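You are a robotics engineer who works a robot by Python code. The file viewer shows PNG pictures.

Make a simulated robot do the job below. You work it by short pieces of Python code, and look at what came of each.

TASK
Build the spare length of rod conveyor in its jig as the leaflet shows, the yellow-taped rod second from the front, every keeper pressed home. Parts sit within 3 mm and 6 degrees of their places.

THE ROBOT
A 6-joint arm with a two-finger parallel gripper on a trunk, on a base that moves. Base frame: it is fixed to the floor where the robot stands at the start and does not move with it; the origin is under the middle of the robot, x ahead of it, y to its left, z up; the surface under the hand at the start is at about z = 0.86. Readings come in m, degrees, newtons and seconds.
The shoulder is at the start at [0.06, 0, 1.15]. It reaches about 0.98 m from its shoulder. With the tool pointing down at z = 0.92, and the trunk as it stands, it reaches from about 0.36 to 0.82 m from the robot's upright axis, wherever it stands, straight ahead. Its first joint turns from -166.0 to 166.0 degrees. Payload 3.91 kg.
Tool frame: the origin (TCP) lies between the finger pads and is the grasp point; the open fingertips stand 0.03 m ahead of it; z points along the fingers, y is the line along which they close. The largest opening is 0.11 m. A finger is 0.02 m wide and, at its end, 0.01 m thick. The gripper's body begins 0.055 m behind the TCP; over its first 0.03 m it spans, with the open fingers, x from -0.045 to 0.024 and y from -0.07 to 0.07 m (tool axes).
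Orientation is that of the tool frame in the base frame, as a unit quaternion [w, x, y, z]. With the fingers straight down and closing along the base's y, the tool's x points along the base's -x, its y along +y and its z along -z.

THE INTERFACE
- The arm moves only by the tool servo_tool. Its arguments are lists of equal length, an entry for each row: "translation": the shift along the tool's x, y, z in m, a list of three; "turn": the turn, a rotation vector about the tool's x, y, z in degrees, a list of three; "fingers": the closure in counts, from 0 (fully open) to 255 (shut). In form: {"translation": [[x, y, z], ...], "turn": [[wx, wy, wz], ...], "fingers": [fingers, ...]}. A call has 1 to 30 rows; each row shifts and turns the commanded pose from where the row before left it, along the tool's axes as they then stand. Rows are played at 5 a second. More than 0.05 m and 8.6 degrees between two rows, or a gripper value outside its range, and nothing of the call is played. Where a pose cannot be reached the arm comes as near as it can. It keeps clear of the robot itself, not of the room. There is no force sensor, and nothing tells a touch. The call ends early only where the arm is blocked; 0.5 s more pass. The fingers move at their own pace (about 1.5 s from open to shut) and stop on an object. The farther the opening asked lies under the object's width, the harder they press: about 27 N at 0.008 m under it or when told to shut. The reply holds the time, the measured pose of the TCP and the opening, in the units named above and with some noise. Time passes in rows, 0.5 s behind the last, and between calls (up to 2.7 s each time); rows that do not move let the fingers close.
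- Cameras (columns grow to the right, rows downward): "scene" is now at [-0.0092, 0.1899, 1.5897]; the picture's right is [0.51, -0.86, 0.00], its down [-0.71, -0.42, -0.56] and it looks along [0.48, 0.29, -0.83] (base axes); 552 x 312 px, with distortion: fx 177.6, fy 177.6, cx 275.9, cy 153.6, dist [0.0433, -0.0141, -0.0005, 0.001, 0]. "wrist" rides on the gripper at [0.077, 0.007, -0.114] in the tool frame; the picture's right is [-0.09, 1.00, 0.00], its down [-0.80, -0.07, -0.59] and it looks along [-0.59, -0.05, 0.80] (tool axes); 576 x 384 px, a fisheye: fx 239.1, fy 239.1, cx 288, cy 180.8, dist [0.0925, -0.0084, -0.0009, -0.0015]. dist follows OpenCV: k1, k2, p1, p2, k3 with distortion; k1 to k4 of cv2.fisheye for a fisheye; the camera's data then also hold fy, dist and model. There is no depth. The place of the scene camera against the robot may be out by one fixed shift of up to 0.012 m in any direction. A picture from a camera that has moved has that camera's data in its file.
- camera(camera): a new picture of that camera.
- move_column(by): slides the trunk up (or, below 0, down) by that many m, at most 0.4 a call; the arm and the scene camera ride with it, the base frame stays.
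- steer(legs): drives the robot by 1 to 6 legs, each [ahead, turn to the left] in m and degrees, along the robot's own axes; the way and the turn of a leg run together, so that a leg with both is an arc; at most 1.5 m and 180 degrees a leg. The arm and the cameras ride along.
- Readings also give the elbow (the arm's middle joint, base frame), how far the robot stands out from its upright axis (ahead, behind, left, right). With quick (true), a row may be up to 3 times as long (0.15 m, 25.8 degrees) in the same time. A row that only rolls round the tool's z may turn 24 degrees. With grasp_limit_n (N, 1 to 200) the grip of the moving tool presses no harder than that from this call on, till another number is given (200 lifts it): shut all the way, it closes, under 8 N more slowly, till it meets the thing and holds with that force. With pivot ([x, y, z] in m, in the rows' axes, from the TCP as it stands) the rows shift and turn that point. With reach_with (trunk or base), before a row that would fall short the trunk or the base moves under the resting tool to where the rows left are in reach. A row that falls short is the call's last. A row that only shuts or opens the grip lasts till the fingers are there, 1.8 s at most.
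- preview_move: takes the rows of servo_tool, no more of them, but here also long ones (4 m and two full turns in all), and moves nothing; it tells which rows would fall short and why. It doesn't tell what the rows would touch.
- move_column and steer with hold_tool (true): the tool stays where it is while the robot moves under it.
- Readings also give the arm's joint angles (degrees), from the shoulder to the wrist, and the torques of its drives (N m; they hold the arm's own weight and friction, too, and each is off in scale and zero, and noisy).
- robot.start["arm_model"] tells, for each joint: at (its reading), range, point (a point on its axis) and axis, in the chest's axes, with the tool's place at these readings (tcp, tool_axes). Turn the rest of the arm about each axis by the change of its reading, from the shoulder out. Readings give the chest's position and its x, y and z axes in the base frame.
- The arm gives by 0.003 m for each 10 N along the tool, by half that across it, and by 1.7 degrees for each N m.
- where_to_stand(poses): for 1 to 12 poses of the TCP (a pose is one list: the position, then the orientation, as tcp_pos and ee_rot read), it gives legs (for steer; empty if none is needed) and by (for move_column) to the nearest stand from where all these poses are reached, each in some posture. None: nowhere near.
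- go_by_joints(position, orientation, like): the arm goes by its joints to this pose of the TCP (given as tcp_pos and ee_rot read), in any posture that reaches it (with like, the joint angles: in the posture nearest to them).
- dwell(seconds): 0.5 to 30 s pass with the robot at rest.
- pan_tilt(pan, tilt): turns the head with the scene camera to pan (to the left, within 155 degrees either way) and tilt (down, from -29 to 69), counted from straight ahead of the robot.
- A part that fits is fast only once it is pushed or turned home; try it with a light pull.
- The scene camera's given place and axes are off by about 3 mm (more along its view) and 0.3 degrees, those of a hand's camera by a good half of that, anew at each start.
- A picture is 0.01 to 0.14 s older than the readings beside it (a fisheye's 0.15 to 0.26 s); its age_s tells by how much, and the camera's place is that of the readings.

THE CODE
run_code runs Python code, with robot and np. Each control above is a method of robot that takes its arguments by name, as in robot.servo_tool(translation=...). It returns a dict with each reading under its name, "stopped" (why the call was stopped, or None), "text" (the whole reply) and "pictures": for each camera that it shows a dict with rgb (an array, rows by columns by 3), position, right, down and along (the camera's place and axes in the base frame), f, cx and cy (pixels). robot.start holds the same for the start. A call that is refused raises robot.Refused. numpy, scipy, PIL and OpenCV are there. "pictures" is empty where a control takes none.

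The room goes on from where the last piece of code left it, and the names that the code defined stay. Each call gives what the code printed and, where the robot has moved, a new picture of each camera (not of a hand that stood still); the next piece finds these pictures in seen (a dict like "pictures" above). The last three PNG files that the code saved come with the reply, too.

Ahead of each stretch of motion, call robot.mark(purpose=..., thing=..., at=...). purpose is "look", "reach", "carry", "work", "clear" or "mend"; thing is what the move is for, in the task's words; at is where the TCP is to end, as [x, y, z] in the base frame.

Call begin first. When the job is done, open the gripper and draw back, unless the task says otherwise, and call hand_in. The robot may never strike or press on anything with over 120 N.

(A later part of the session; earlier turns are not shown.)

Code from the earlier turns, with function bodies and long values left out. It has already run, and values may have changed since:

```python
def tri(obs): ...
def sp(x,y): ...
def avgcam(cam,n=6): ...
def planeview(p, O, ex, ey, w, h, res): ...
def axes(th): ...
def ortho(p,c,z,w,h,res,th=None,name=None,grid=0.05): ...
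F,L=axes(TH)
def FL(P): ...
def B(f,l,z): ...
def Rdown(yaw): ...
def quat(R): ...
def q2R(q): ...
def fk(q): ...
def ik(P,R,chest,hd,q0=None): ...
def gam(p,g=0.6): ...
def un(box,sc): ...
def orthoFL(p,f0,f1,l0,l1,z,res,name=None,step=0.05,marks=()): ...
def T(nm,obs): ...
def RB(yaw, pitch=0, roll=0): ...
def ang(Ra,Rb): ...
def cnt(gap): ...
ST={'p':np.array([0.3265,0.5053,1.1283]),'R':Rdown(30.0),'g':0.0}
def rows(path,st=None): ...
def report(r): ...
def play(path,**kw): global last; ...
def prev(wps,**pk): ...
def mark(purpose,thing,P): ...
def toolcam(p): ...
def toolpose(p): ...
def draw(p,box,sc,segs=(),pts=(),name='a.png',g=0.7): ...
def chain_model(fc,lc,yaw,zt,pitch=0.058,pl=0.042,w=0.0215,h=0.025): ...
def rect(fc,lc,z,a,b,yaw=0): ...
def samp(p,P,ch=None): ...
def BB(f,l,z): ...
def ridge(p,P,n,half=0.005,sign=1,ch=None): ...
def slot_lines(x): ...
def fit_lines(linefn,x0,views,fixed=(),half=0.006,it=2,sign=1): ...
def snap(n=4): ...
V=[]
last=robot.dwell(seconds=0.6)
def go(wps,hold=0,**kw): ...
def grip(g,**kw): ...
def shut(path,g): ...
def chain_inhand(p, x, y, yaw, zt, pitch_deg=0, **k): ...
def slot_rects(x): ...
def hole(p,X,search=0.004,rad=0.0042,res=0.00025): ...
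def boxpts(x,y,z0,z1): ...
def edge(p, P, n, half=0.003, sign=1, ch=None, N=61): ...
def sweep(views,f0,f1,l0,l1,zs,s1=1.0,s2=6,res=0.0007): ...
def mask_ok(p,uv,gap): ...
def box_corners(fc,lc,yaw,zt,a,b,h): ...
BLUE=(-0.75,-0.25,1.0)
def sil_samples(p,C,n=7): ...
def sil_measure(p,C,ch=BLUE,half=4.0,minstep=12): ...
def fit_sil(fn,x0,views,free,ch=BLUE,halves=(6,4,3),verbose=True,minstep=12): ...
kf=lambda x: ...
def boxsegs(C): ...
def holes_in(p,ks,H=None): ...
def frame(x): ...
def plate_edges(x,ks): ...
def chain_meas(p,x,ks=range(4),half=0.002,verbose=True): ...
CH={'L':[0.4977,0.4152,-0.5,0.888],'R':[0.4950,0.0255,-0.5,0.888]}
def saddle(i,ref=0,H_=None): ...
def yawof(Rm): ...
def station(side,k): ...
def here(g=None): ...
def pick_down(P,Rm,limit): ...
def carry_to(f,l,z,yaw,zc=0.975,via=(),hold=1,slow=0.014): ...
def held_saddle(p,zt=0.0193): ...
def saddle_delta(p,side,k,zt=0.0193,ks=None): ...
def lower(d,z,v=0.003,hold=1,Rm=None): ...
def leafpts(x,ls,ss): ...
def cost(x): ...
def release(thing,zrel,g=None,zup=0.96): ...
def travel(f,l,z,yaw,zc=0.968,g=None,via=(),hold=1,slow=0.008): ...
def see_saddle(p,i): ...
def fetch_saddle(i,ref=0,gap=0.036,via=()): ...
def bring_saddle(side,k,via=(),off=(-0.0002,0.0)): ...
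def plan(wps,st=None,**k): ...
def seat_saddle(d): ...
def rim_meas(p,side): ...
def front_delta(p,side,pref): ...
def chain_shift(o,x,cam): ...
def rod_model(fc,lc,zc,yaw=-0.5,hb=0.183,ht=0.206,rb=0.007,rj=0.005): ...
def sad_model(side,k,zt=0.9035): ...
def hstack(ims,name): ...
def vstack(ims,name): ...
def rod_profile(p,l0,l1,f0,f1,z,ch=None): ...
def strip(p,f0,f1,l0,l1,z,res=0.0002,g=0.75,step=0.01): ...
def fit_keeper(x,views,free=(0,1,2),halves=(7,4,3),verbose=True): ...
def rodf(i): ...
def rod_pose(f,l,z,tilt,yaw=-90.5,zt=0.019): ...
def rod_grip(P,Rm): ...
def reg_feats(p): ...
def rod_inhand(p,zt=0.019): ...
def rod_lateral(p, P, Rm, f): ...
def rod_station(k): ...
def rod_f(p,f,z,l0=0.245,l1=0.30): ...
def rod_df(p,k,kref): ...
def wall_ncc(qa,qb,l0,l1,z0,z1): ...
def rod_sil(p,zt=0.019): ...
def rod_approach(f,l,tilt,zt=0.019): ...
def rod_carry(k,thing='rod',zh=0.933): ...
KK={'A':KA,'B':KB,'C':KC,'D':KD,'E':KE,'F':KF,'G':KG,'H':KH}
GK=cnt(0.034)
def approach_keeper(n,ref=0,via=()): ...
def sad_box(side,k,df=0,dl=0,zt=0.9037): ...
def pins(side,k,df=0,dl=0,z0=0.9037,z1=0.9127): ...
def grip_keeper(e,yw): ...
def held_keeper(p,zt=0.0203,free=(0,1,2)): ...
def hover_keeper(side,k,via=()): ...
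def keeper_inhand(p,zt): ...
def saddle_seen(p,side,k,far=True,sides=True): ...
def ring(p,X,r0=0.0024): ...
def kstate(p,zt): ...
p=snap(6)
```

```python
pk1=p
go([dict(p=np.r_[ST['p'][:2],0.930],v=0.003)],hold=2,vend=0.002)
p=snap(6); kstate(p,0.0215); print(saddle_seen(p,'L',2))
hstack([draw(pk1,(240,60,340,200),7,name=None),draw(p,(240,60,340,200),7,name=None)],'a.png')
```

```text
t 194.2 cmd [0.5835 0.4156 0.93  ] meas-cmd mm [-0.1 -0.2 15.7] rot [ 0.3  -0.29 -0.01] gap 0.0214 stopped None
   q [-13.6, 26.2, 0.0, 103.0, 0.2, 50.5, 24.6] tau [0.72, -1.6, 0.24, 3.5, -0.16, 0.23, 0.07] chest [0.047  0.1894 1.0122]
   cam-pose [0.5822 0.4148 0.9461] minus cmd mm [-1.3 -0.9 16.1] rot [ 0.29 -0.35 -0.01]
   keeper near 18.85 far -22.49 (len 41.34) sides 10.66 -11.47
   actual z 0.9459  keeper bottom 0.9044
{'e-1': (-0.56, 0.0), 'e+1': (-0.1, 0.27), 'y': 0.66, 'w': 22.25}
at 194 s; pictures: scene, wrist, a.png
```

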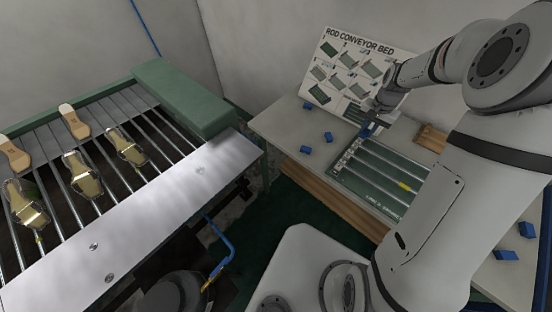

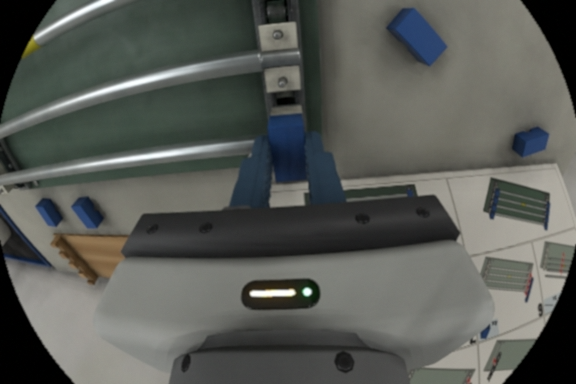

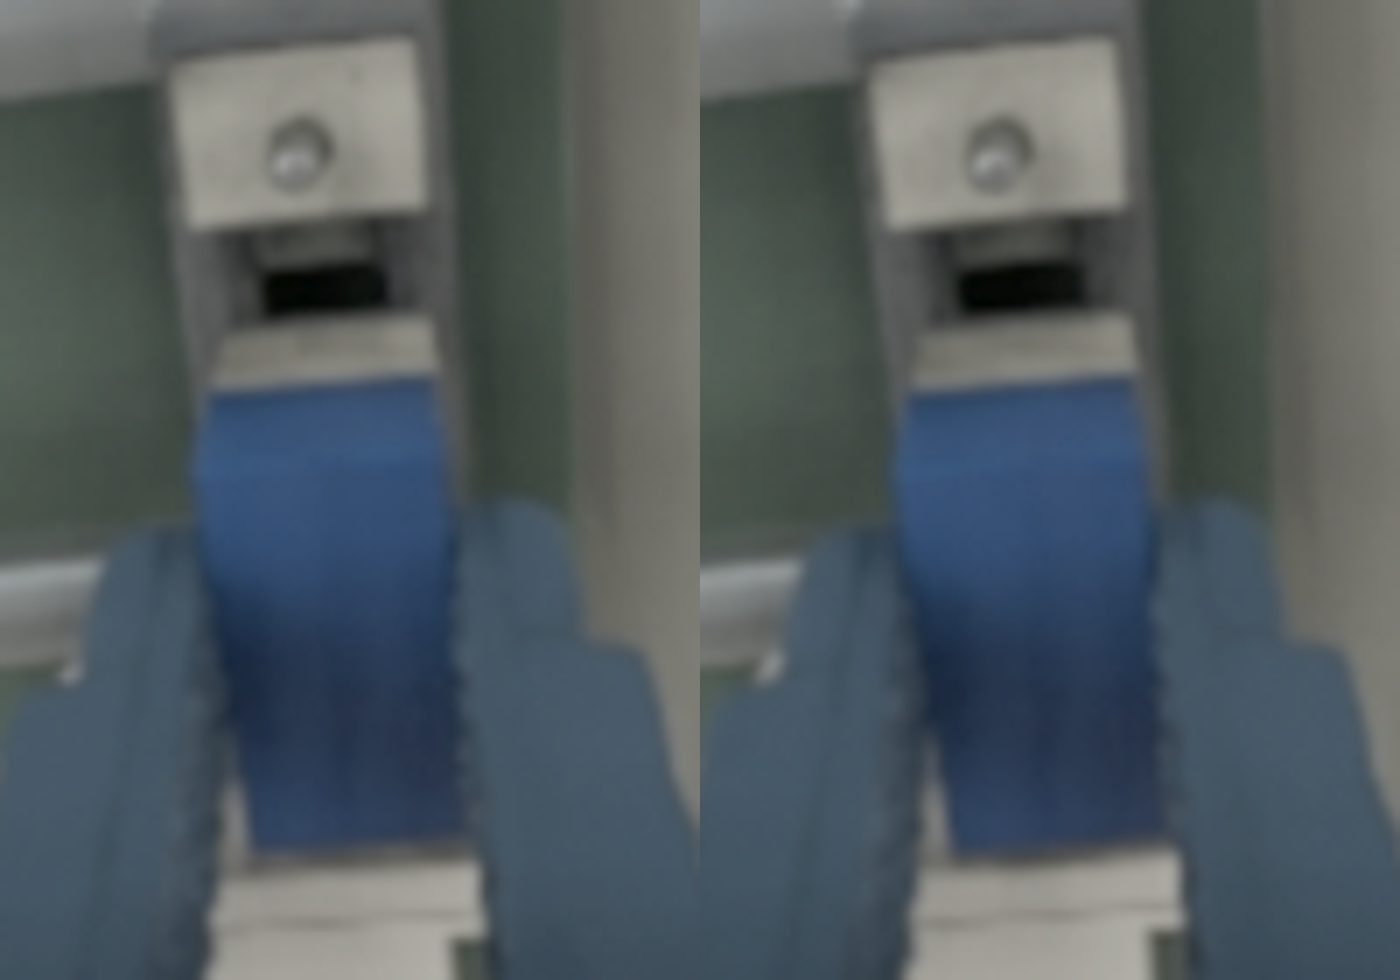

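```python
mark('work','keeper (light pull)',np.r_[ST['p'][:2],0.948])
pk2=p
go([dict(p=np.r_[ST['p'][:2],0.943],v=0.007),dict(p=np.r_[ST['p'][:2],0.9482],v=0.003)],hold=2,vend=0.002)
p=snap(6); kstate(p,0.0215); print(saddle_seen(p,'L',2))
hstack([draw(pk2,(240,0,340,200),6,name=None),draw(p,(240,0,340,200),6,name=None)],'a.png')
```

```text
t 195.5 cmd [0.5835 0.4156 0.9482] meas-cmd mm [ 0.3  0.  -1.9] rot [ 0.09 -0.13  0.1 ] gap 0.0214 stopped None
   q [-13.7, 25.9, 0.0, 103.1, 0.0, 50.9, 24.8] tau [0.46, -21.3, 0.38, -8.86, -0.08, 0.32, 0.08] chest [0.0492 0.1911 1.0128]
   cam-pose [0.5822 0.4167 0.9471] minus cmd mm [-1.3  1.1 -1.1] rot [ 0.15 -0.18 -0.05]
   keeper near 18.76 far -22.48 (len 41.24) sides 10.66 -11.47
   actual z 0.9467  keeper bottom 0.9052
{'e-1': (-0.57, 0.0), 'e+1': (0.08, 0.27), 'y': 1.88, 'w': 22.07}
at 196 s; pictures: scene, wrist, a.png
```

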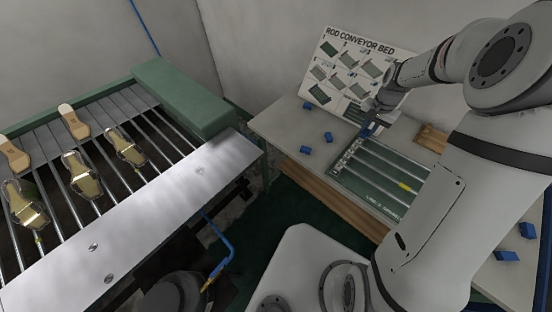

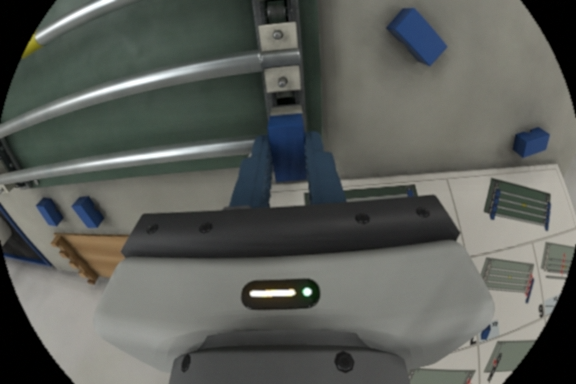

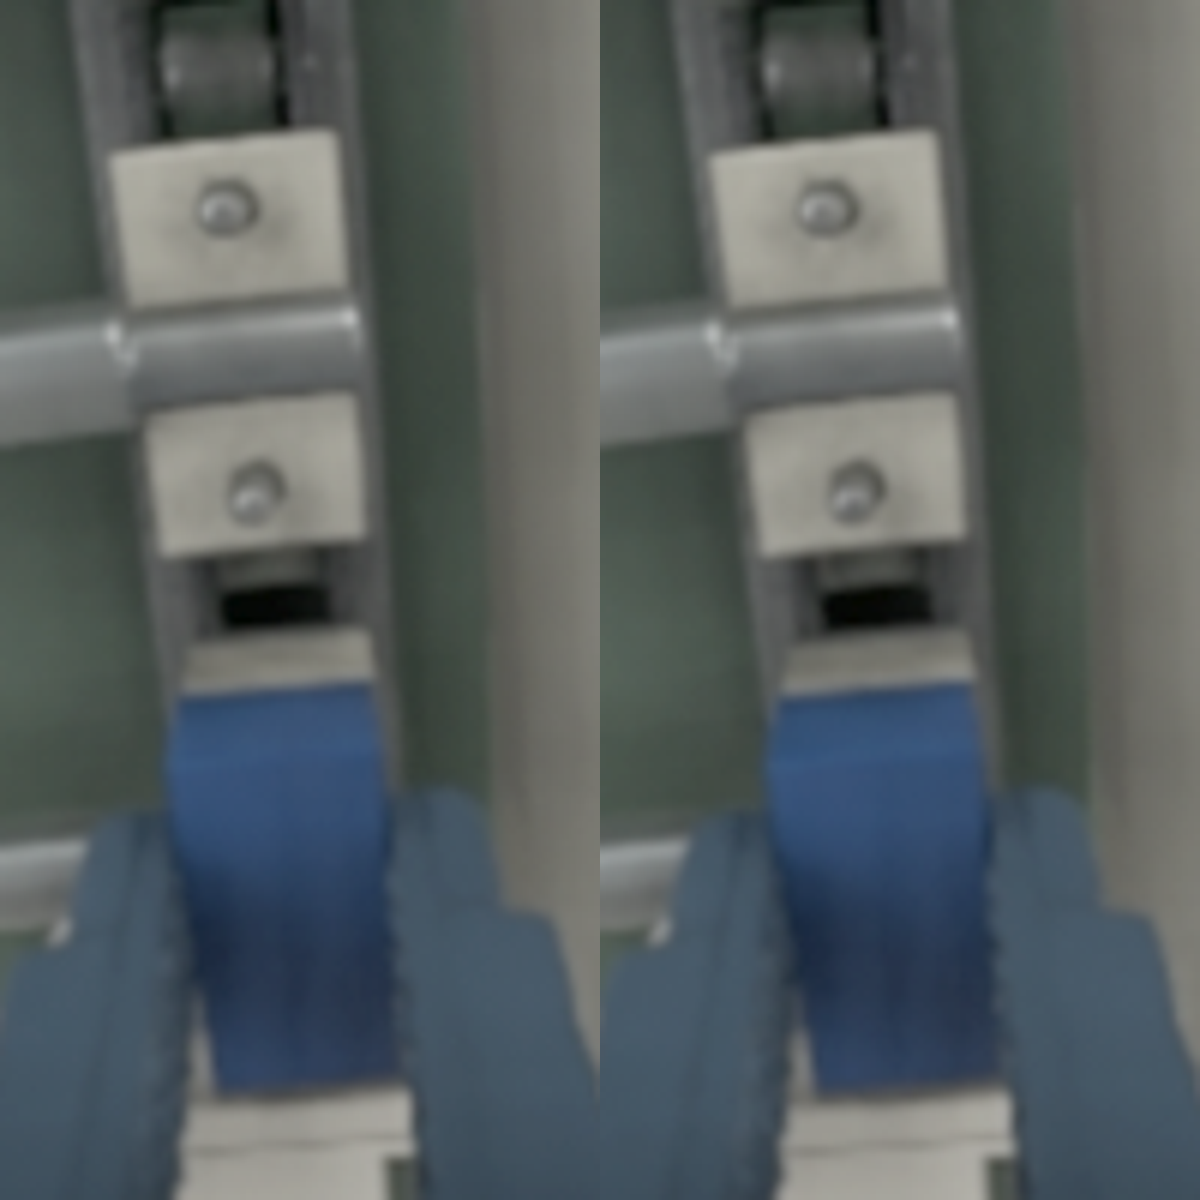

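```python
def zact(p): return (p['P'][2]+last['tcp_pos'][2])/2
def approach_keeper(n,ref=0,via=()):
    x=KK[n]; y=(x[2]-ref+90)%180-90+ref; mark('reach','keeper',B(x[0],x[1],0.899))
    travel(x[0],x[1],0.919,y,zc=0.972,g=GK,via=via,hold=2,slow=0.012)
    p=snap(4); xn=fit_keeper([x[0],x[1],y,0.879],[p]); e=B(xn[0],xn[1],0)-p['P']; e[2]=0; dy=xn[2]-yawof(p['Rt'])
    print('   keeper from tool',(FL(e)*1000).round(2),'yaw',round(dy,2))
    assert np.linalg.norm(e)<0.005 and abs(dy)<6
    return p,e,y+dy
def hover_keeper(side,k,via=()):
    T_=FL(station(side,k)); mark('carry','keeper',B(T_[0],T_[1],0.945))
    carry_to(T_[0]-0.0005,T_[1]+0.0007,0.9575,CH[side][2],zc=0.984,via=via,hold=3)
    return snap(8)
def keeper_delta(p,side,k,zt):
    v,ln=keeper_inhand(p,zt); v[0]-=0.0002
    o=saddle_seen(p,side,k,False); print('   own saddle',o)
    if k>0:
        n=saddle_seen(p,side,k-1); rg=[ring(p,q)[0] for q in pins(side,k-1)[::2]]; print('   next saddle',n,'rings',np.round(rg,2).tolist())
        sh=np.array([np.mean([n['e-1'][0]+0.15,rg[0][0]]),np.mean([n['y'],o['y'],rg[0][1],rg[1][1]])])/1000
    else: sh=np.array([o['e-1'][0]+0.4,o['y']])/1000
    d=station(side,k)+B(sh[0],sh[1],0)-(p['P']+p['Rt']@v); d[2]=0
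    sg=[(s_,(0,255,255)) for j in range(max(0,k-1),k+1) for s_ in boxsegs(sad_box(side,j,*sh))]; pt=sum([pins(side,j,*sh) for j in range(max(0,k-1),k+1)],[])
    draw(p,(230,0,350,190),6,sg,pt,name='a.png')
    print('   shift',(sh*1000).round(2),'delta',(FL(d)*1000).round(2)); return d
def let_go(thing):
    U=ST['p'].copy(); U[2]=0.972; mark('clear',thing,U); play([here(GK)])
def next_keeper(n,side,k,ref=0):
    let_go('keeper')
    p,e,yw=approach_keeper(n,ref); pre=p
    pG=grip_keeper(e,yw); zt=zact(pG)-0.879; print('   zt',round(zt,4))
    p=hover_keeper(side,k)
    return keeper_delta(p,side,k,zt),zt,pre
d,zt,pre=next_keeper('A','L',2)
```

```text
t 196.9 cmd [0.5835 0.4156 0.9482] meas-cmd mm [-1.8 -1.4  0. ] rot [ 0.09 -0.13  0.1 ] gap 0.0343 stopped None
   q [-13.7, 25.8, 0.0, 103.1, 0.0, 50.9, 24.8] tau [0.68, -17.88, 0.11, -6.97, -0.08, 0.21, 0.07] chest [0.0489 0.191  1.0129]
t 200.6 cmd [0.6174 0.7008 0.919 ] meas-cmd mm [-1.7 -0.6 -2.2] rot [-0.14  0.49  0.01] gap 0.0343 stopped None
   q [-33.8, 55.4, 0.0, 53.7, 0.3, 71.1, 120.0] tau [0.36, -26.94, 0.12, -7.74, -0.09, 0.22, 0.08] chest [0.049  0.1912 1.0129]
   cam-pose [0.6167 0.7002 0.9175] minus cmd mm [-0.8 -0.6 -1.5] rot [0.06 0.33 0.05]
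  fit [  0.6184   0.7018 -76.3126   0.879    0.0412   0.0212   0.02  ] n/res [(88, 0.23)]
   keeper from tool [1.74 1.61 0.  ] yaw -0.64
t 202.0 cmd [0.6192 0.7024 0.8987] meas-cmd mm [-1.5 -0.7 -1.1] rot [0.1  0.4  0.24] gap 0.0215 stopped None
   q [-33.8, 57.0, 0.0, 53.8, 0.3, 69.5, 120.5] tau [0.65, -27.03, 0.3, -7.92, -0.06, 0.29, 0.08] chest [0.049  0.1911 1.0129]
   cam-pose [0.6182 0.7024 0.898 ] minus cmd mm [-1.  -0.  -0.7] rot [0.04 0.43 0.01]
   zt 0.0188
t 206.3 cmd [0.5258 0.4154 0.9575] meas-cmd mm [-1.9 -0.1  0.3] rot [-0.09  0.13 -0.14] gap 0.0214 stopped None
   q [-16.6, 19.0, 0.0, 112.4, 0.0, 48.7, 27.8] tau [0.62, -15.02, 0.35, -6.49, -0.07, 0.21, 0.08] chest [0.0489 0.191  1.0129]
   cam-pose [0.5243 0.4173 0.9574] minus cmd mm [-1.5  1.8 -0.1] rot [-0.11  0.01 -0.06]
   keeper near 19.65 far -20.48 (len 40.13) sides 10.42 -11.23
   own saddle {'e-1': (0.13, 0.35), 'y': 1.53, 'w': 22.74}
   next saddle {'e-1': (0.39, -0.0), 'e+1': (0.75, 0.25), 'y': 1.43, 'w': 23.02} rings [[0.6, 2.0], [1.4, 2.0]]
   shift [0.57 1.74] delta [ 1.92 -0.29  0.  ]
at 206 s; pictures: scene, wrist, a.png
```

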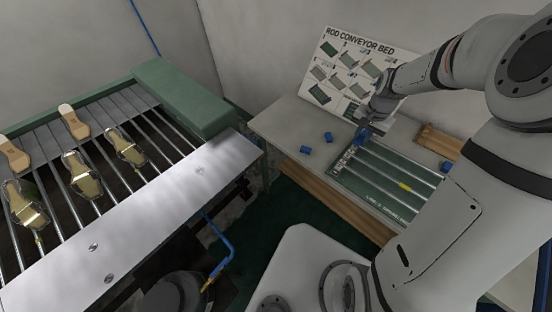

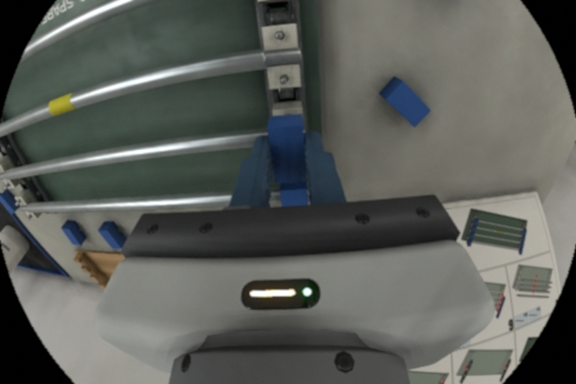

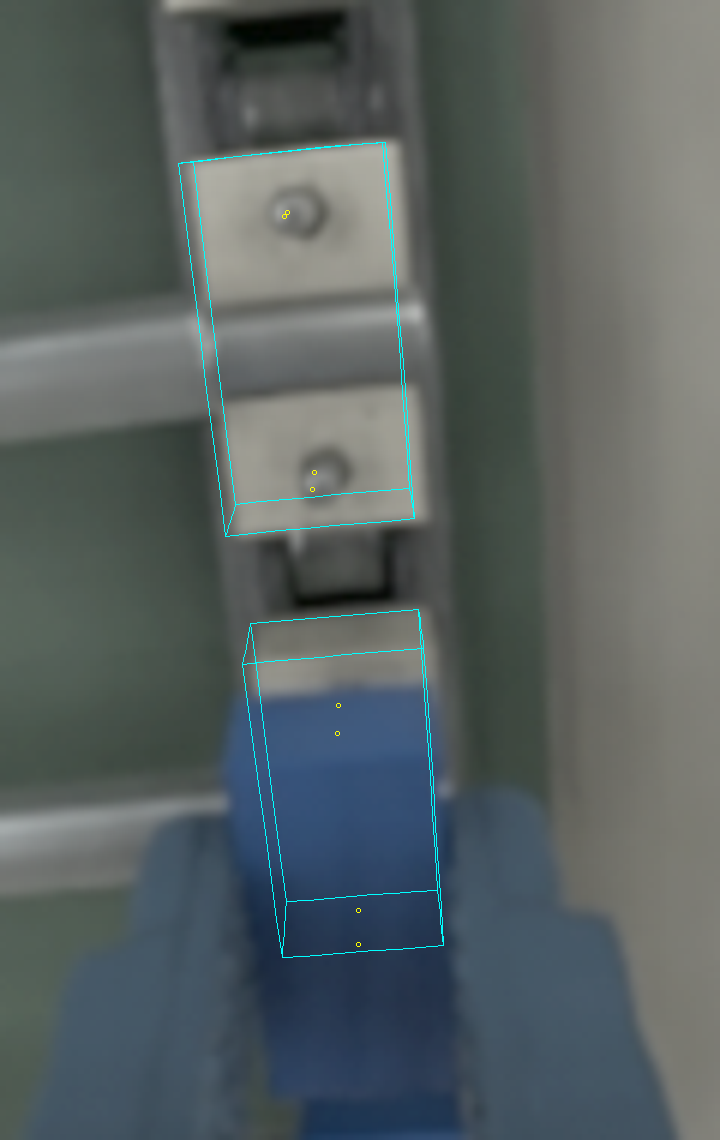

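```python
p=V[-1]; pG=V[-2]
print('first keeper, grip picture:'); g1=[q for q in V if abs(q['P'][2]-0.9009)<0.0002 and abs(q['P']@L-0.508)<0.003][0]; keeper_inhand(g1,0.0215)
print('this keeper, grip picture:'); keeper_inhand(pG,0.0188); keeper_inhand(pG,0.0200)
def station_shift(p,side,k):
    base=list(CH[side]); tot=np.zeros(2)
    for it in range(3):
        o=saddle_seen(p,side,k,False)
        if k>0:
            n=saddle_seen(p,side,k-1); rg=[ring(p,q)[0] for q in pins(side,k-1)[::2]]
            sh=np.array([np.mean([n['e-1'][0]+0.15,rg[0][0]]),np.mean([n['y'],o['y'],rg[0][1],rg[1][1]])])/1000
        else: sh=np.array([o['e-1'][0]+0.4,o['y']])/1000
        tot+=sh; CH[side][0]+=sh[0]; CH[side][1]+=sh[1]
    print('   own',o, ('next',n,np.round(rg,2).tolist()) if k>0 else '')
    CH[side][:]=base; return tot
def keeper_delta(p,side,k,zt):
    v,ln=keeper_inhand(p,zt); near=v[0]+ln/2; v[0]=near-0.02065
    sh=station_shift(p,side,k)
    d=station(side,k)+B(sh[0],sh[1],0)-(p['P']+p['Rt']@v); d[2]=0
    sg=[(s_,(0,255,255)) for j in range(max(0,k-1),k+1) for s_ in boxsegs(sad_box(side,j,*sh))]; pt=sum([pins(side,j,*sh) for j in range(max(0,k-1),k+1)],[])
    draw(p,(230,0,350,190),6,sg,pt,name='a.png')
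    print('   shift',(sh*1000).round(2),'delta',(FL(d)*1000).round(2)); return d
d=keeper_delta(p,'L',2,0.0192)
```

```text
first keeper, grip picture:
   keeper near 19.00 far -22.30 (len 41.30) sides 10.47 -11.46
this keeper, grip picture:
   keeper near 19.71 far -21.39 (len 41.10) sides 10.52 -11.32
   keeper near 19.26 far -22.25 (len 41.51) sides 10.56 -11.47
   keeper near 19.50 far -20.76 (len 40.26) sides 10.43 -11.28
   own {'e-1': (-0.57, 0.35), 'y': 0.11, 'w': 22.24} ('next', {'e-1': (-0.16, 0.0), 'e+1': (0.27, 0.25), 'y': 0.05, 'w': 22.19}, [[0.0, 0.1], [0.4, -0.1]])
   shift [0.56 2.96] delta [1.37 0.95 0.  ]
at 206 s; pictures: a.png
```

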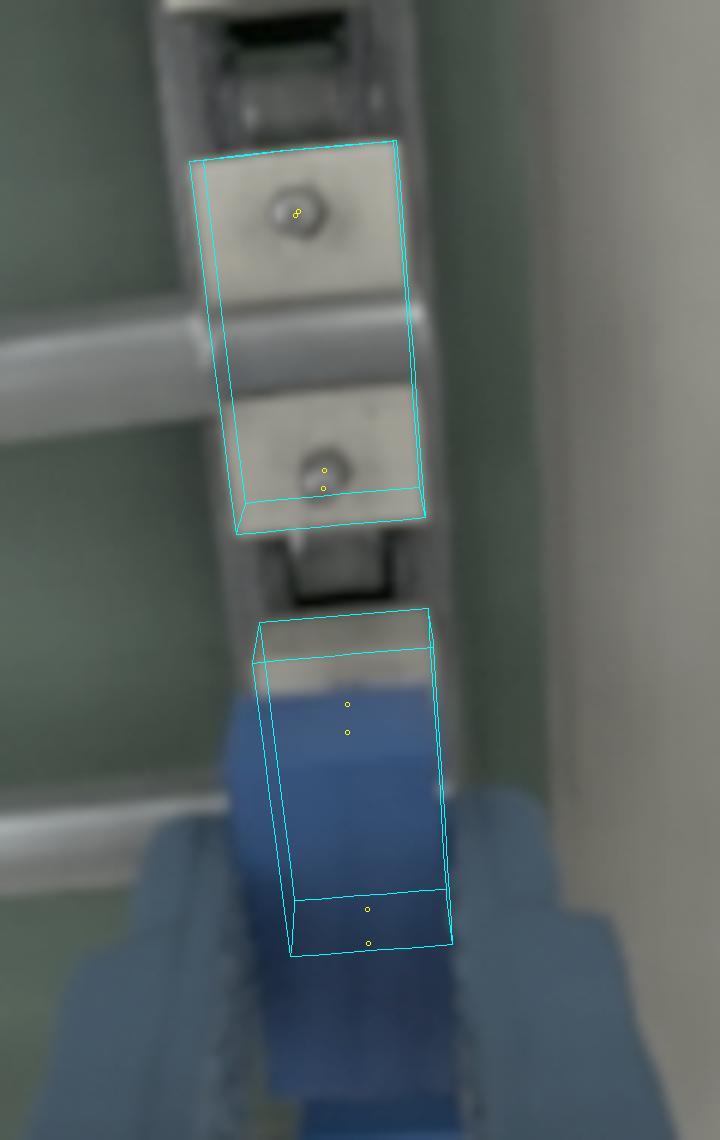

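```python
print(last['joint torques'], last['tcp_pos'], FL(np.array(last['tcp_pos'])))
```

```text
[0.62, -15.02, 0.35, -6.49, -0.07, 0.21, 0.08] [0.3562, 0.5658, 0.9578] [0.52391268 0.41535958 0.9578    ]
at 206 s; pictures: none, as the robot has not moved
```

```python
mark('work','keeper',ST['p']+d-np.array([0,0,0.014]))
r=lower(d,0.9465,hold=2)
print(last['joint torques'], FL(np.array(last['tcp_pos'])), FL(ST['p']), last['finger_gap'])
p=snap(4); print(zact(p)); 
draw(p,(200,0,380,220),5,[],[],name='a.png')
```

```text
t 208.0 cmd [0.5272 0.4164 0.9465] meas-cmd mm [-2.1 -1.2 -0.2] rot [-0.09  0.13 -0.14] gap 0.0214 stopped None
   q [-16.6, 20.1, 0.0, 112.8, 0.0, 47.3, 27.8] tau [0.75, -16.15, 0.17, -6.75, -0.06, 0.38, 0.07] chest [0.0489 0.191  1.0129]
[0.75, -16.15, 0.17, -6.75, -0.06, 0.38, 0.07] [0.52511098 0.41514964 0.9463    ] [0.52717019 0.41639701 0.9465    ] 0.0214
   cam-pose [0.5269 0.4154 0.9475] minus cmd mm [-0.3 -1.   1. ] rot [ 0.    0.03 -0.13]
0.9468791486090783
at 208 s; pictures: scene, wrist, a.png
```

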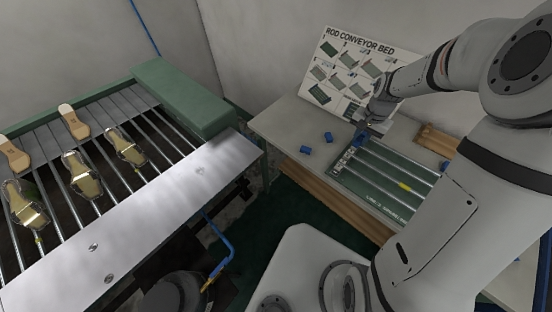

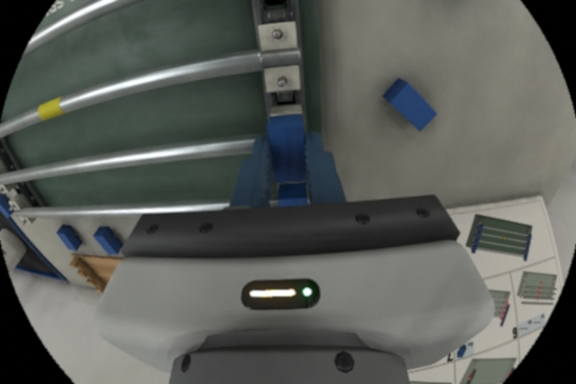

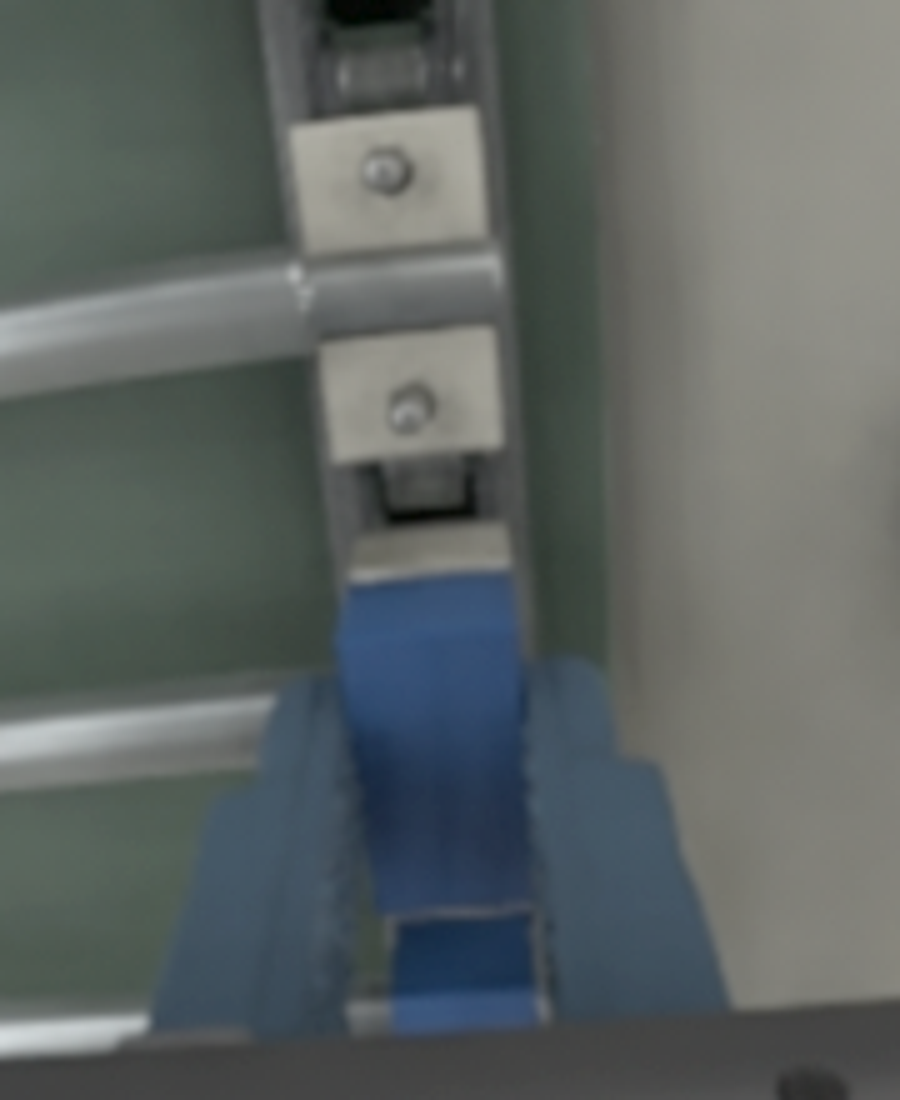

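```python
P=ST['p'].copy(); P[2]=0.9315; mark('work','keeper',np.array([P[0],P[1],0.9435]))
go([dict(p=P,v=0.004)],hold=2,vend=0.003)
print(last['joint torques'], FL(np.array(last['tcp_pos'])), last['finger_gap'])
p1=snap(4); print(zact(p1))
draw(p1,(230,60,350,220),5,[],[],name='a.png')
```

```text
t 209.3 cmd [0.5272 0.4164 0.9315] meas-cmd mm [-2.6 -0.4 12.7] rot [-0.02 -0.11 -0.14] gap 0.0214 stopped None
   q [-16.7, 20.5, 0.0, 112.7, -0.1, 46.8, 27.9] tau [0.36, -2.32, -0.02, 0.18, 0.14, -0.87, 0.05] chest [0.0471 0.1893 1.0115]
[0.36, -2.32, -0.02, 0.18, 0.14, -0.87, 0.05] [0.5245557 0.4159813 0.9442   ] 0.0214
   cam-pose [0.5268 0.4165 0.9454] minus cmd mm [-0.4  0.1 13.9] rot [ 0.05 -0.19 -0.1 ]
0.944821762151091
at 209 s; pictures: scene, wrist, a.png
```

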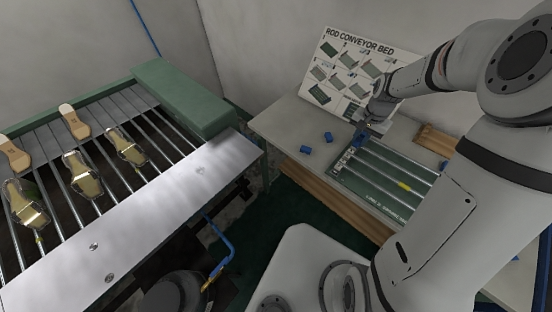

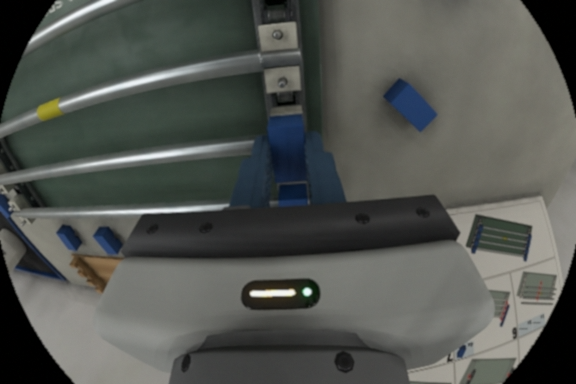

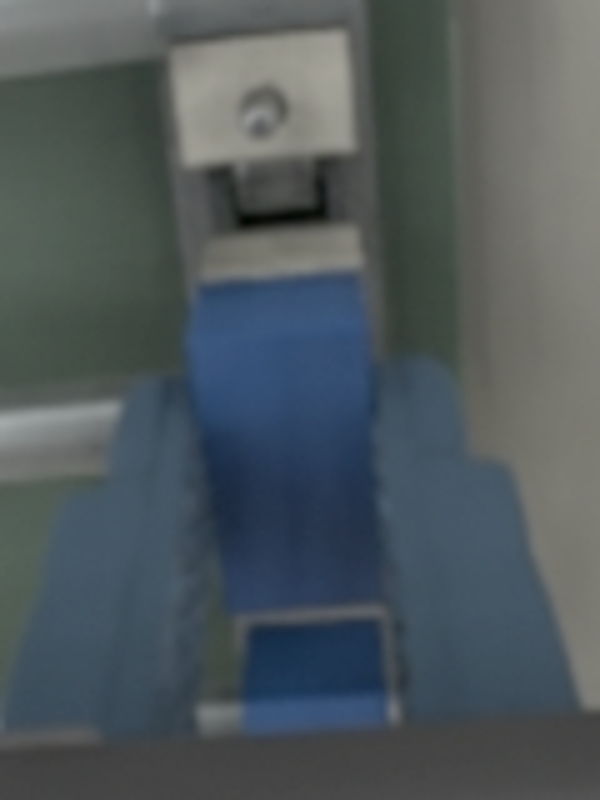

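```python
P=ST['p'].copy(); P[2]=0.9470
go([dict(p=P,v=0.006)],hold=2,vend=0.003)
print(last['joint torques'], FL(np.array(last['tcp_pos'])), last['finger_gap'])
p2=snap(4); print(zact(p2))
draw(p2,(230,60,350,220),5,[],[],name='b.png')
```

```text
t 210.4 cmd [0.5272 0.4164 0.947 ] meas-cmd mm [ 0.7  0.6 -2.6] rot [-0.25 -0.07 -0.14] gap 0.0214 stopped None
   q [-16.7, 20.2, 0.0, 112.7, -0.2, 47.1, 28.1] tau [-0.22, -19.09, 0.23, -9.52, 0.07, 0.1, 0.11] chest [0.0493 0.191  1.0105]
[-0.22, -19.09, 0.23, -9.52, 0.07, 0.1, 0.11] [0.52789426 0.41703201 0.9444    ] 0.0214
   cam-pose [0.5279 0.4175 0.945 ] minus cmd mm [ 0.7  1.2 -2. ] rot [-0.21 -0.02 -0.14]
0.944677171226385
at 210 s; pictures: scene, wrist, b.png
```

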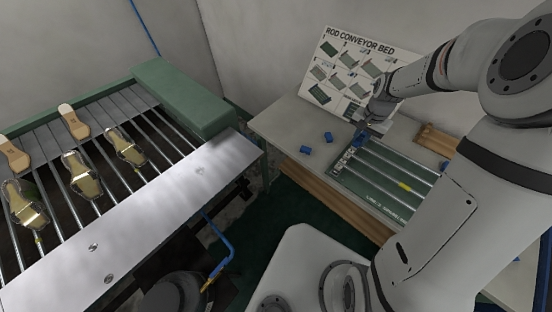

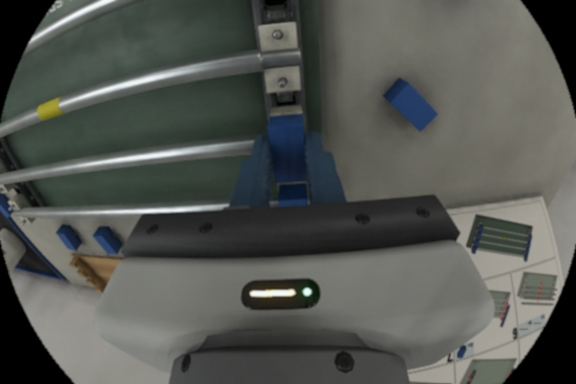

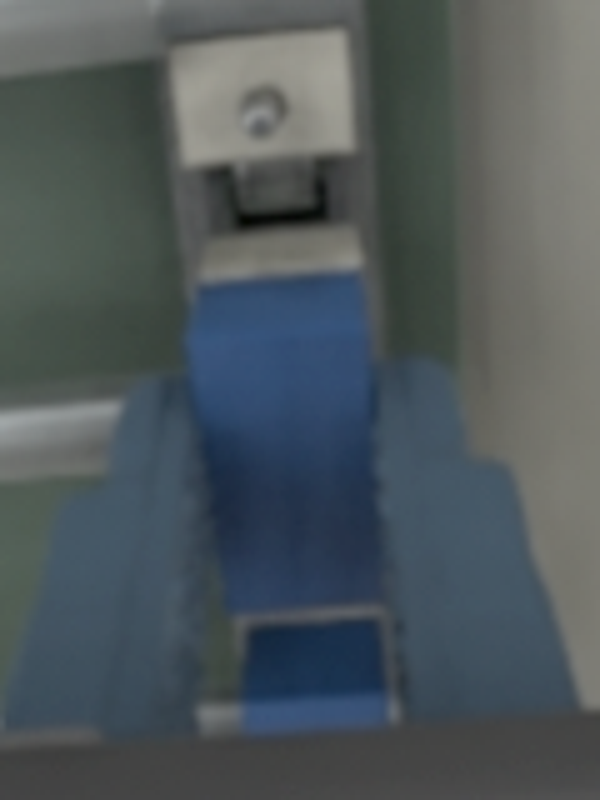

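```python
CH['L'][1]+=0.0012
d,zt,pre=next_keeper('B','L',1)
print(last['joint torques'])
```

```text
t 211.2 cmd [0.5272 0.4164 0.947 ] meas-cmd mm [-2.3  0.3  0. ] rot [ 0.29  0.3  -0.14] gap 0.0344 stopped None
   q [-16.5, 20.1, 0.0, 112.5, 0.4, 47.6, 27.5] tau [0.9, -15.29, 0.3, -6.28, -0.04, 0.3, 0.01] chest [0.0488 0.1909 1.0109]
t 214.1 cmd [0.5174 0.5215 0.919 ] meas-cmd mm [-1.1 -0.2  0.1] rot [-0.14  0.08  0.01] gap 0.0344 stopped None
   q [-27.6, 28.1, 0.0, 104.6, 0.0, 47.4, -11.3] tau [0.76, -18.48, 0.48, -6.34, -0.11, 0.26, 0.11] chest [0.0488 0.1909 1.0108]
   cam-pose [0.5155 0.521  0.9195] minus cmd mm [-1.9 -0.5  0.5] rot [-0.1   0.12 -0.08]
  fit [ 0.5168  0.5219 49.3054  0.879   0.0412  0.0212  0.02  ] n/res [(85, 0.26)]
   keeper from tool [1.33 0.98 0.  ] yaw -0.18
t 215.6 cmd [0.5187 0.5225 0.8987] meas-cmd mm [-2.1 -0.7 -0.8] rot [-0.14  0.08  0.19] gap 0.0213 stopped None
   q [-27.5, 30.0, 0.0, 105.2, 0.0, 44.9, -11.3] tau [0.71, -18.82, 0.45, -6.12, -0.08, 0.29, 0.04] chest [0.0489 0.1909 1.0108]
   cam-pose [0.5189 0.5226 0.8994] minus cmd mm [0.2 0.1 0.7] rot [-0.08  0.14  0.05]
   zt 0.0196
t 219.3 cmd [0.4678 0.4172 0.9575] meas-cmd mm [-0.5 -0.6 -0.2] rot [-0.07  0.25  0.1 ] gap 0.0213 stopped None
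   q [-20.4, 13.2, 0.0, 121.0, 0.3, 46.1, 31.0] tau [0.59, -13.24, 0.27, -5.98, -0.05, 0.36, 0.13] chest [0.0489 0.1909 1.0108]
   cam-pose [0.4674 0.4169 0.9581] minus cmd mm [-0.4 -0.2  0.6] rot [0.   0.29 0.12]
   keeper near 19.83 far -20.70 (len 40.53) sides 10.50 -11.21
   own {'e-1': (0.06, 0.35), 'y': 0.27, 'w': 22.18} ('next', {'e-1': (-0.18, 0.0), 'e+1': (0.27, 0.25), 'y': -0.05, 'w': 22.37}, [[0.1, -0.1], [0.4, -0.1]])
   shift [ 2.29 -0.66] delta [ 2.54 -0.75  0.  ]
[0.59, -13.24, 0.27, -5.98, -0.05, 0.36, 0.13]
at 219 s; pictures: scene, wrist, a.png
```

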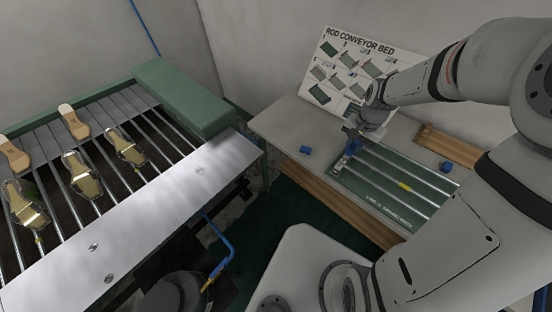

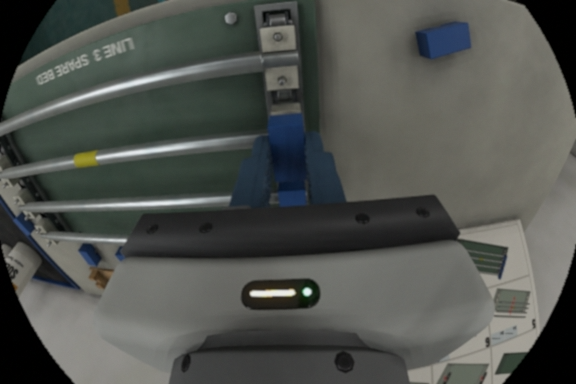

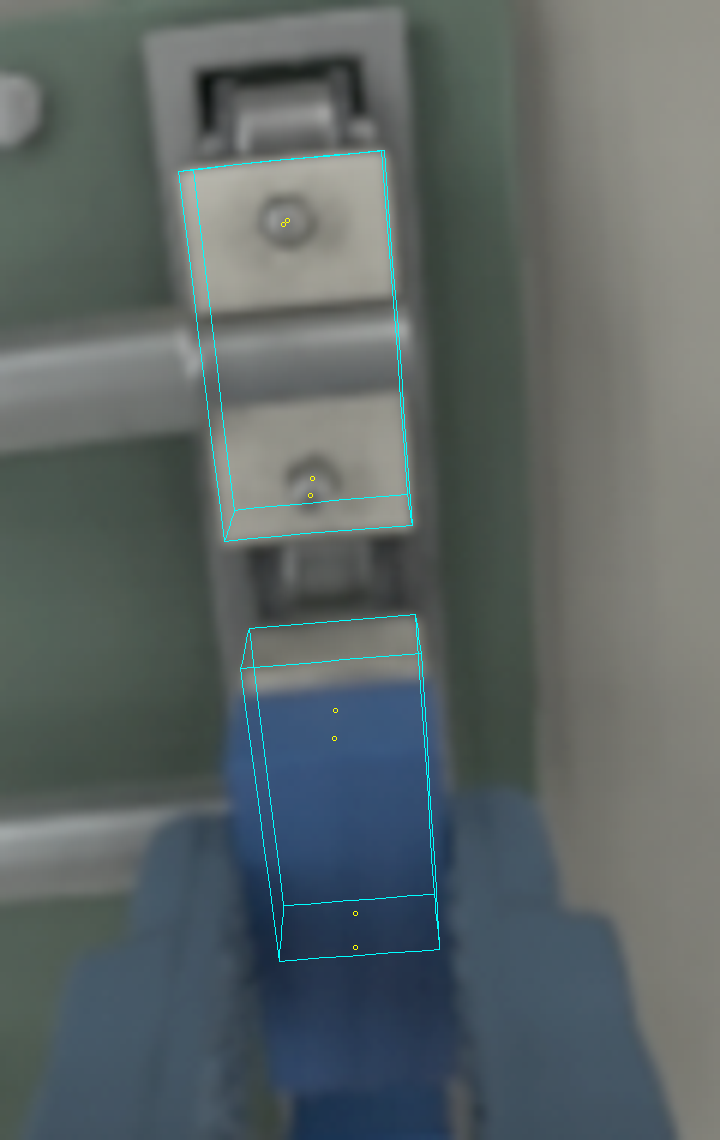

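```python
def enter(d,z=0.9470):
    mark('work','keeper',ST['p']+d-np.array([0,0,0.013]))
    lower(d,z,hold=2)
    p=snap(4); print('   zact',round(zact(p),4),'tau',last['joint torques'])
    draw(p,(230,60,350,220),5,[],[],name='a.png'); return p
def press(seat):
    P=ST['p'].copy(); P[2]=seat-0.0125; mark('work','keeper',np.array([P[0],P[1],seat]))
    go([dict(p=P,v=0.004)],hold=2,vend=0.003)
    p=snap(4); print('   pressed zact',round(zact(p),4),'tau',last['joint torques']); draw(p,(230,60,350,220),5,[],[],name='a.png'); return p
def pull(z):
    P=ST['p'].copy(); P[2]=z
    go([dict(p=P,v=0.006)],hold=2,vend=0.003)
    p=snap(4); print('   pulled zact',round(zact(p),4),'tau',last['joint torques']); draw(p,(230,60,350,220),5,[],[],name='b.png'); return p
p0=enter(d*0.9)
```

```text
t 220.8 cmd [0.4701 0.4165 0.947 ] meas-cmd mm [-1.9 -0.  -0.5] rot [0.08 0.45 0.1 ] gap 0.0213 stopped None
   q [-20.1, 14.3, 0.0, 121.5, 0.3, 44.5, 30.7] tau [1.17, -13.22, 0.17, -5.92, -0.1, 0.3, 0.02] chest [0.0489 0.1909 1.0107]
   cam-pose [0.4686 0.4163 0.9475] minus cmd mm [-1.4 -0.1  0.5] rot [0.04 0.29 0.27]
   zact 0.947 tau [1.17, -13.22, 0.17, -5.92, -0.1, 0.3, 0.02]
at 221 s; pictures: scene, wrist, a.png
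```

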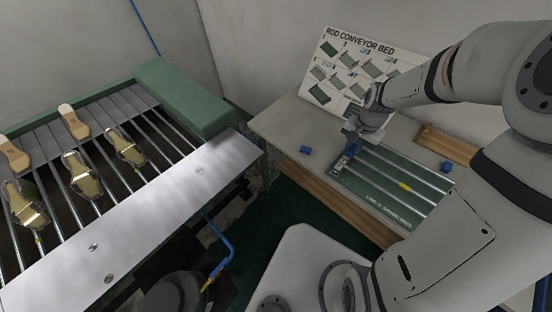

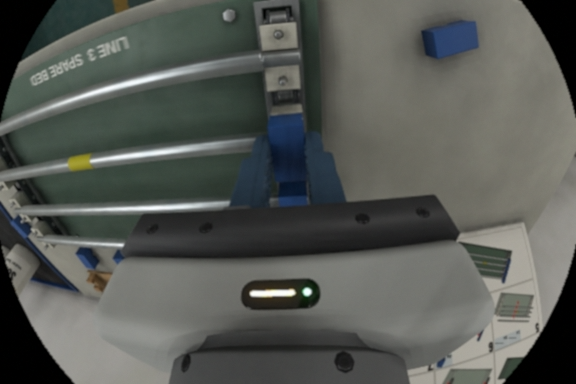

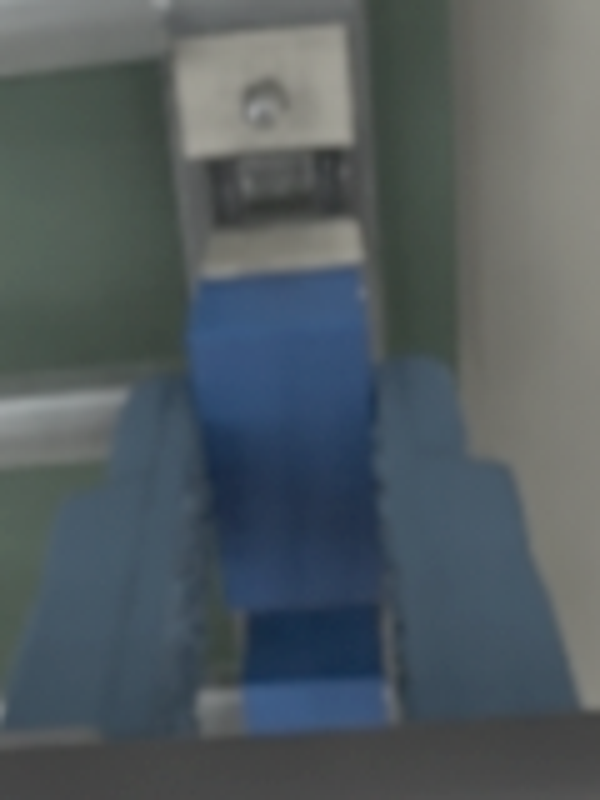

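```python
p1=press(0.9440); z1=zact(p1)
p2=pull(z1+0.0025)
```

```text
t 222.1 cmd [0.4701 0.4165 0.9315] meas-cmd mm [-1.8 -0.2 12.7] rot [ 0.23 -0.04  0.1 ] gap 0.0212 stopped None
   q [-20.0, 14.7, 0.0, 121.5, 0.4, 43.8, 30.6] tau [1.7, 0.33, 0.32, 2.07, -0.47, -0.24, 0.08] chest [0.0474 0.1885 1.0128]
   cam-pose [0.4692 0.417  0.9458] minus cmd mm [-0.9  0.5 14.3] rot [0.24 0.03 0.23]
   pressed zact 0.945 tau [1.7, 0.33, 0.32, 2.07, -0.47, -0.24, 0.08]
t 223.2 cmd [0.4701 0.4165 0.9475] meas-cmd mm [-1.8 -0.3 -3.2] rot [ 0.11 -0.02  0.21] gap 0.0216 stopped None
   q [-20.1, 14.3, 0.0, 121.7, 0.3, 43.9, 30.7] tau [2.39, -13.76, 0.39, -7.13, -0.35, 0.48, 0.03] chest [0.0488 0.1913 1.0126]
   cam-pose [0.4693 0.4169 0.9459] minus cmd mm [-0.8  0.5 -1.6] rot [0.11 0.11 0.29]
   pulled zact 0.9451 tau [2.39, -13.76, 0.39, -7.13, -0.35, 0.48, 0.03]
at 223 s; pictures: scene, wrist, a.png, b.png
```

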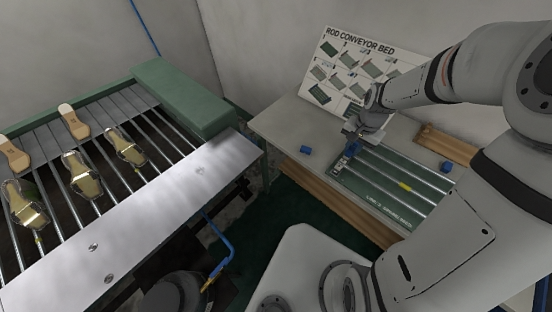

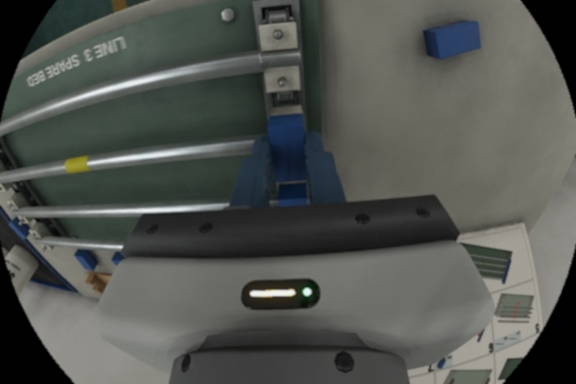

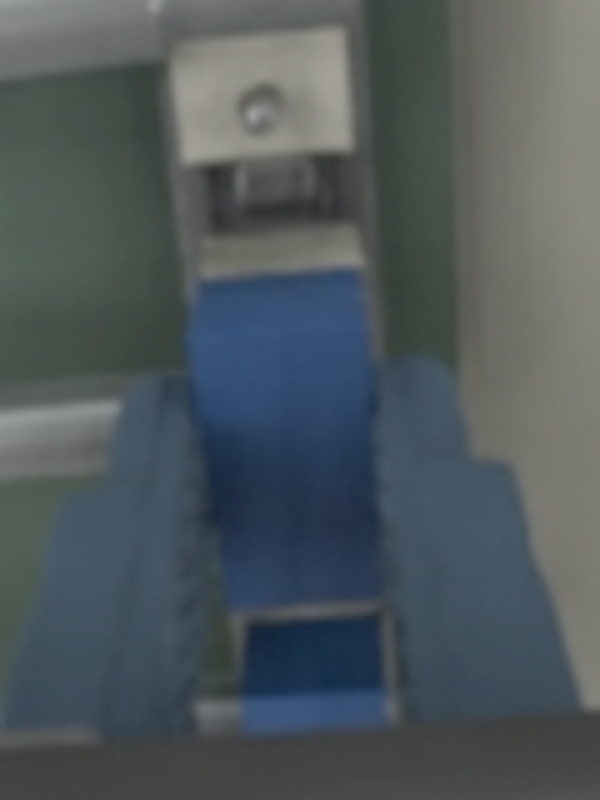

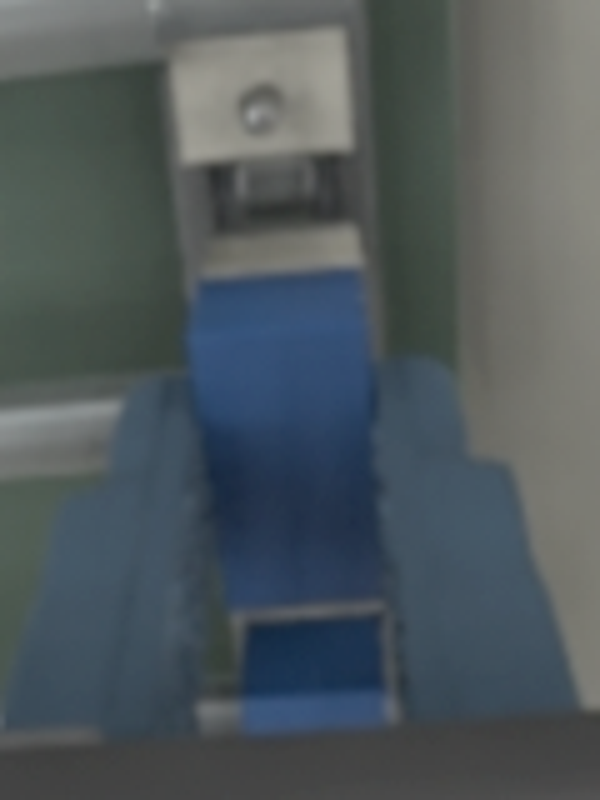

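```python
CH['L'][0]+=0.0008
d,zt,pre=next_keeper('C','L',0)
print(last['joint torques'])
```

```text
t 224.0 cmd [0.4701 0.4165 0.9475] meas-cmd mm [-1.4  0.2 -1.9] rot [ 0.13  0.09 -0.26] gap 0.0343 stopped None
   q [-20.1, 14.2, 0.0, 121.6, 0.3, 44.1, 31.2] tau [0.45, -12.77, 0.19, -6.27, -0.02, 0.37, 0.07] chest [0.0488 0.191  1.0128]
t 227.4 cmd [0.4013 0.5529 0.919 ] meas-cmd mm [-0.5 -0.6 -0.6] rot [ 0.08  0.24 -0.04] gap 0.0343 stopped None
   q [-39.6, 21.2, 0.0, 116.4, 0.3, 42.6, 122.5] tau [0.71, -15.29, 0.15, -5.96, -0.09, 0.2, 0.05] chest [0.0488 0.191  1.0128]
   cam-pose [0.4012 0.5531 0.9187] minus cmd mm [-0.2  0.2 -0.3] rot [ 0.05  0.17 -0.14]
  fit [  0.4017   0.5574 -72.5631   0.879    0.0412   0.0212   0.02  ] n/res [(88, 0.22)]
   keeper from tool [0.47 4.3  0.  ] yaw 0.02
t 228.9 cmd [0.4018 0.5572 0.8987] meas-cmd mm [-1.7 -1.2 -0.3] rot [ 0.01  0.32 -0.06] gap 0.0216 stopped None
   q [-39.9, 23.7, 0.0, 116.6, 0.3, 40.0, 122.8] tau [0.75, -16.17, 0.5, -5.9, -0.1, 0.22, 0.09] chest [0.0489 0.1911 1.0128]
   cam-pose [0.4017 0.5556 0.8997] minus cmd mm [-0.1 -1.6  1. ] rot [-0.14  0.28 -0.03]
   zt 0.0201
t 233.0 cmd [0.4106 0.4177 0.9575] meas-cmd mm [-1.9 -0.3 -0.9] rot [0.06 0.34 0.1 ] gap 0.0216 stopped None
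   q [-25.0, 7.4, 0.0, 129.1, 0.3, 43.7, 35.8] tau [0.75, -11.35, 0.34, -6.25, -0.07, 0.32, 0.07] chest [0.0489 0.1911 1.0128]
   cam-pose [0.4091 0.4171 0.9569] minus cmd mm [-1.5 -0.5 -0.6] rot [-0.01  0.31  0.08]
   keeper near 20.01 far -20.71 (len 40.71) sides 10.47 -11.39
   own {'e-1': (-0.39, 0.34), 'y': -0.0, 'w': 22.58} 
   shift [-0.2  -0.82] delta [ 1.4  -0.51  0.  ]
[0.75, -11.35, 0.34, -6.25, -0.07, 0.32, 0.07]
at 233 s; pictures: scene, wrist, a.png
```

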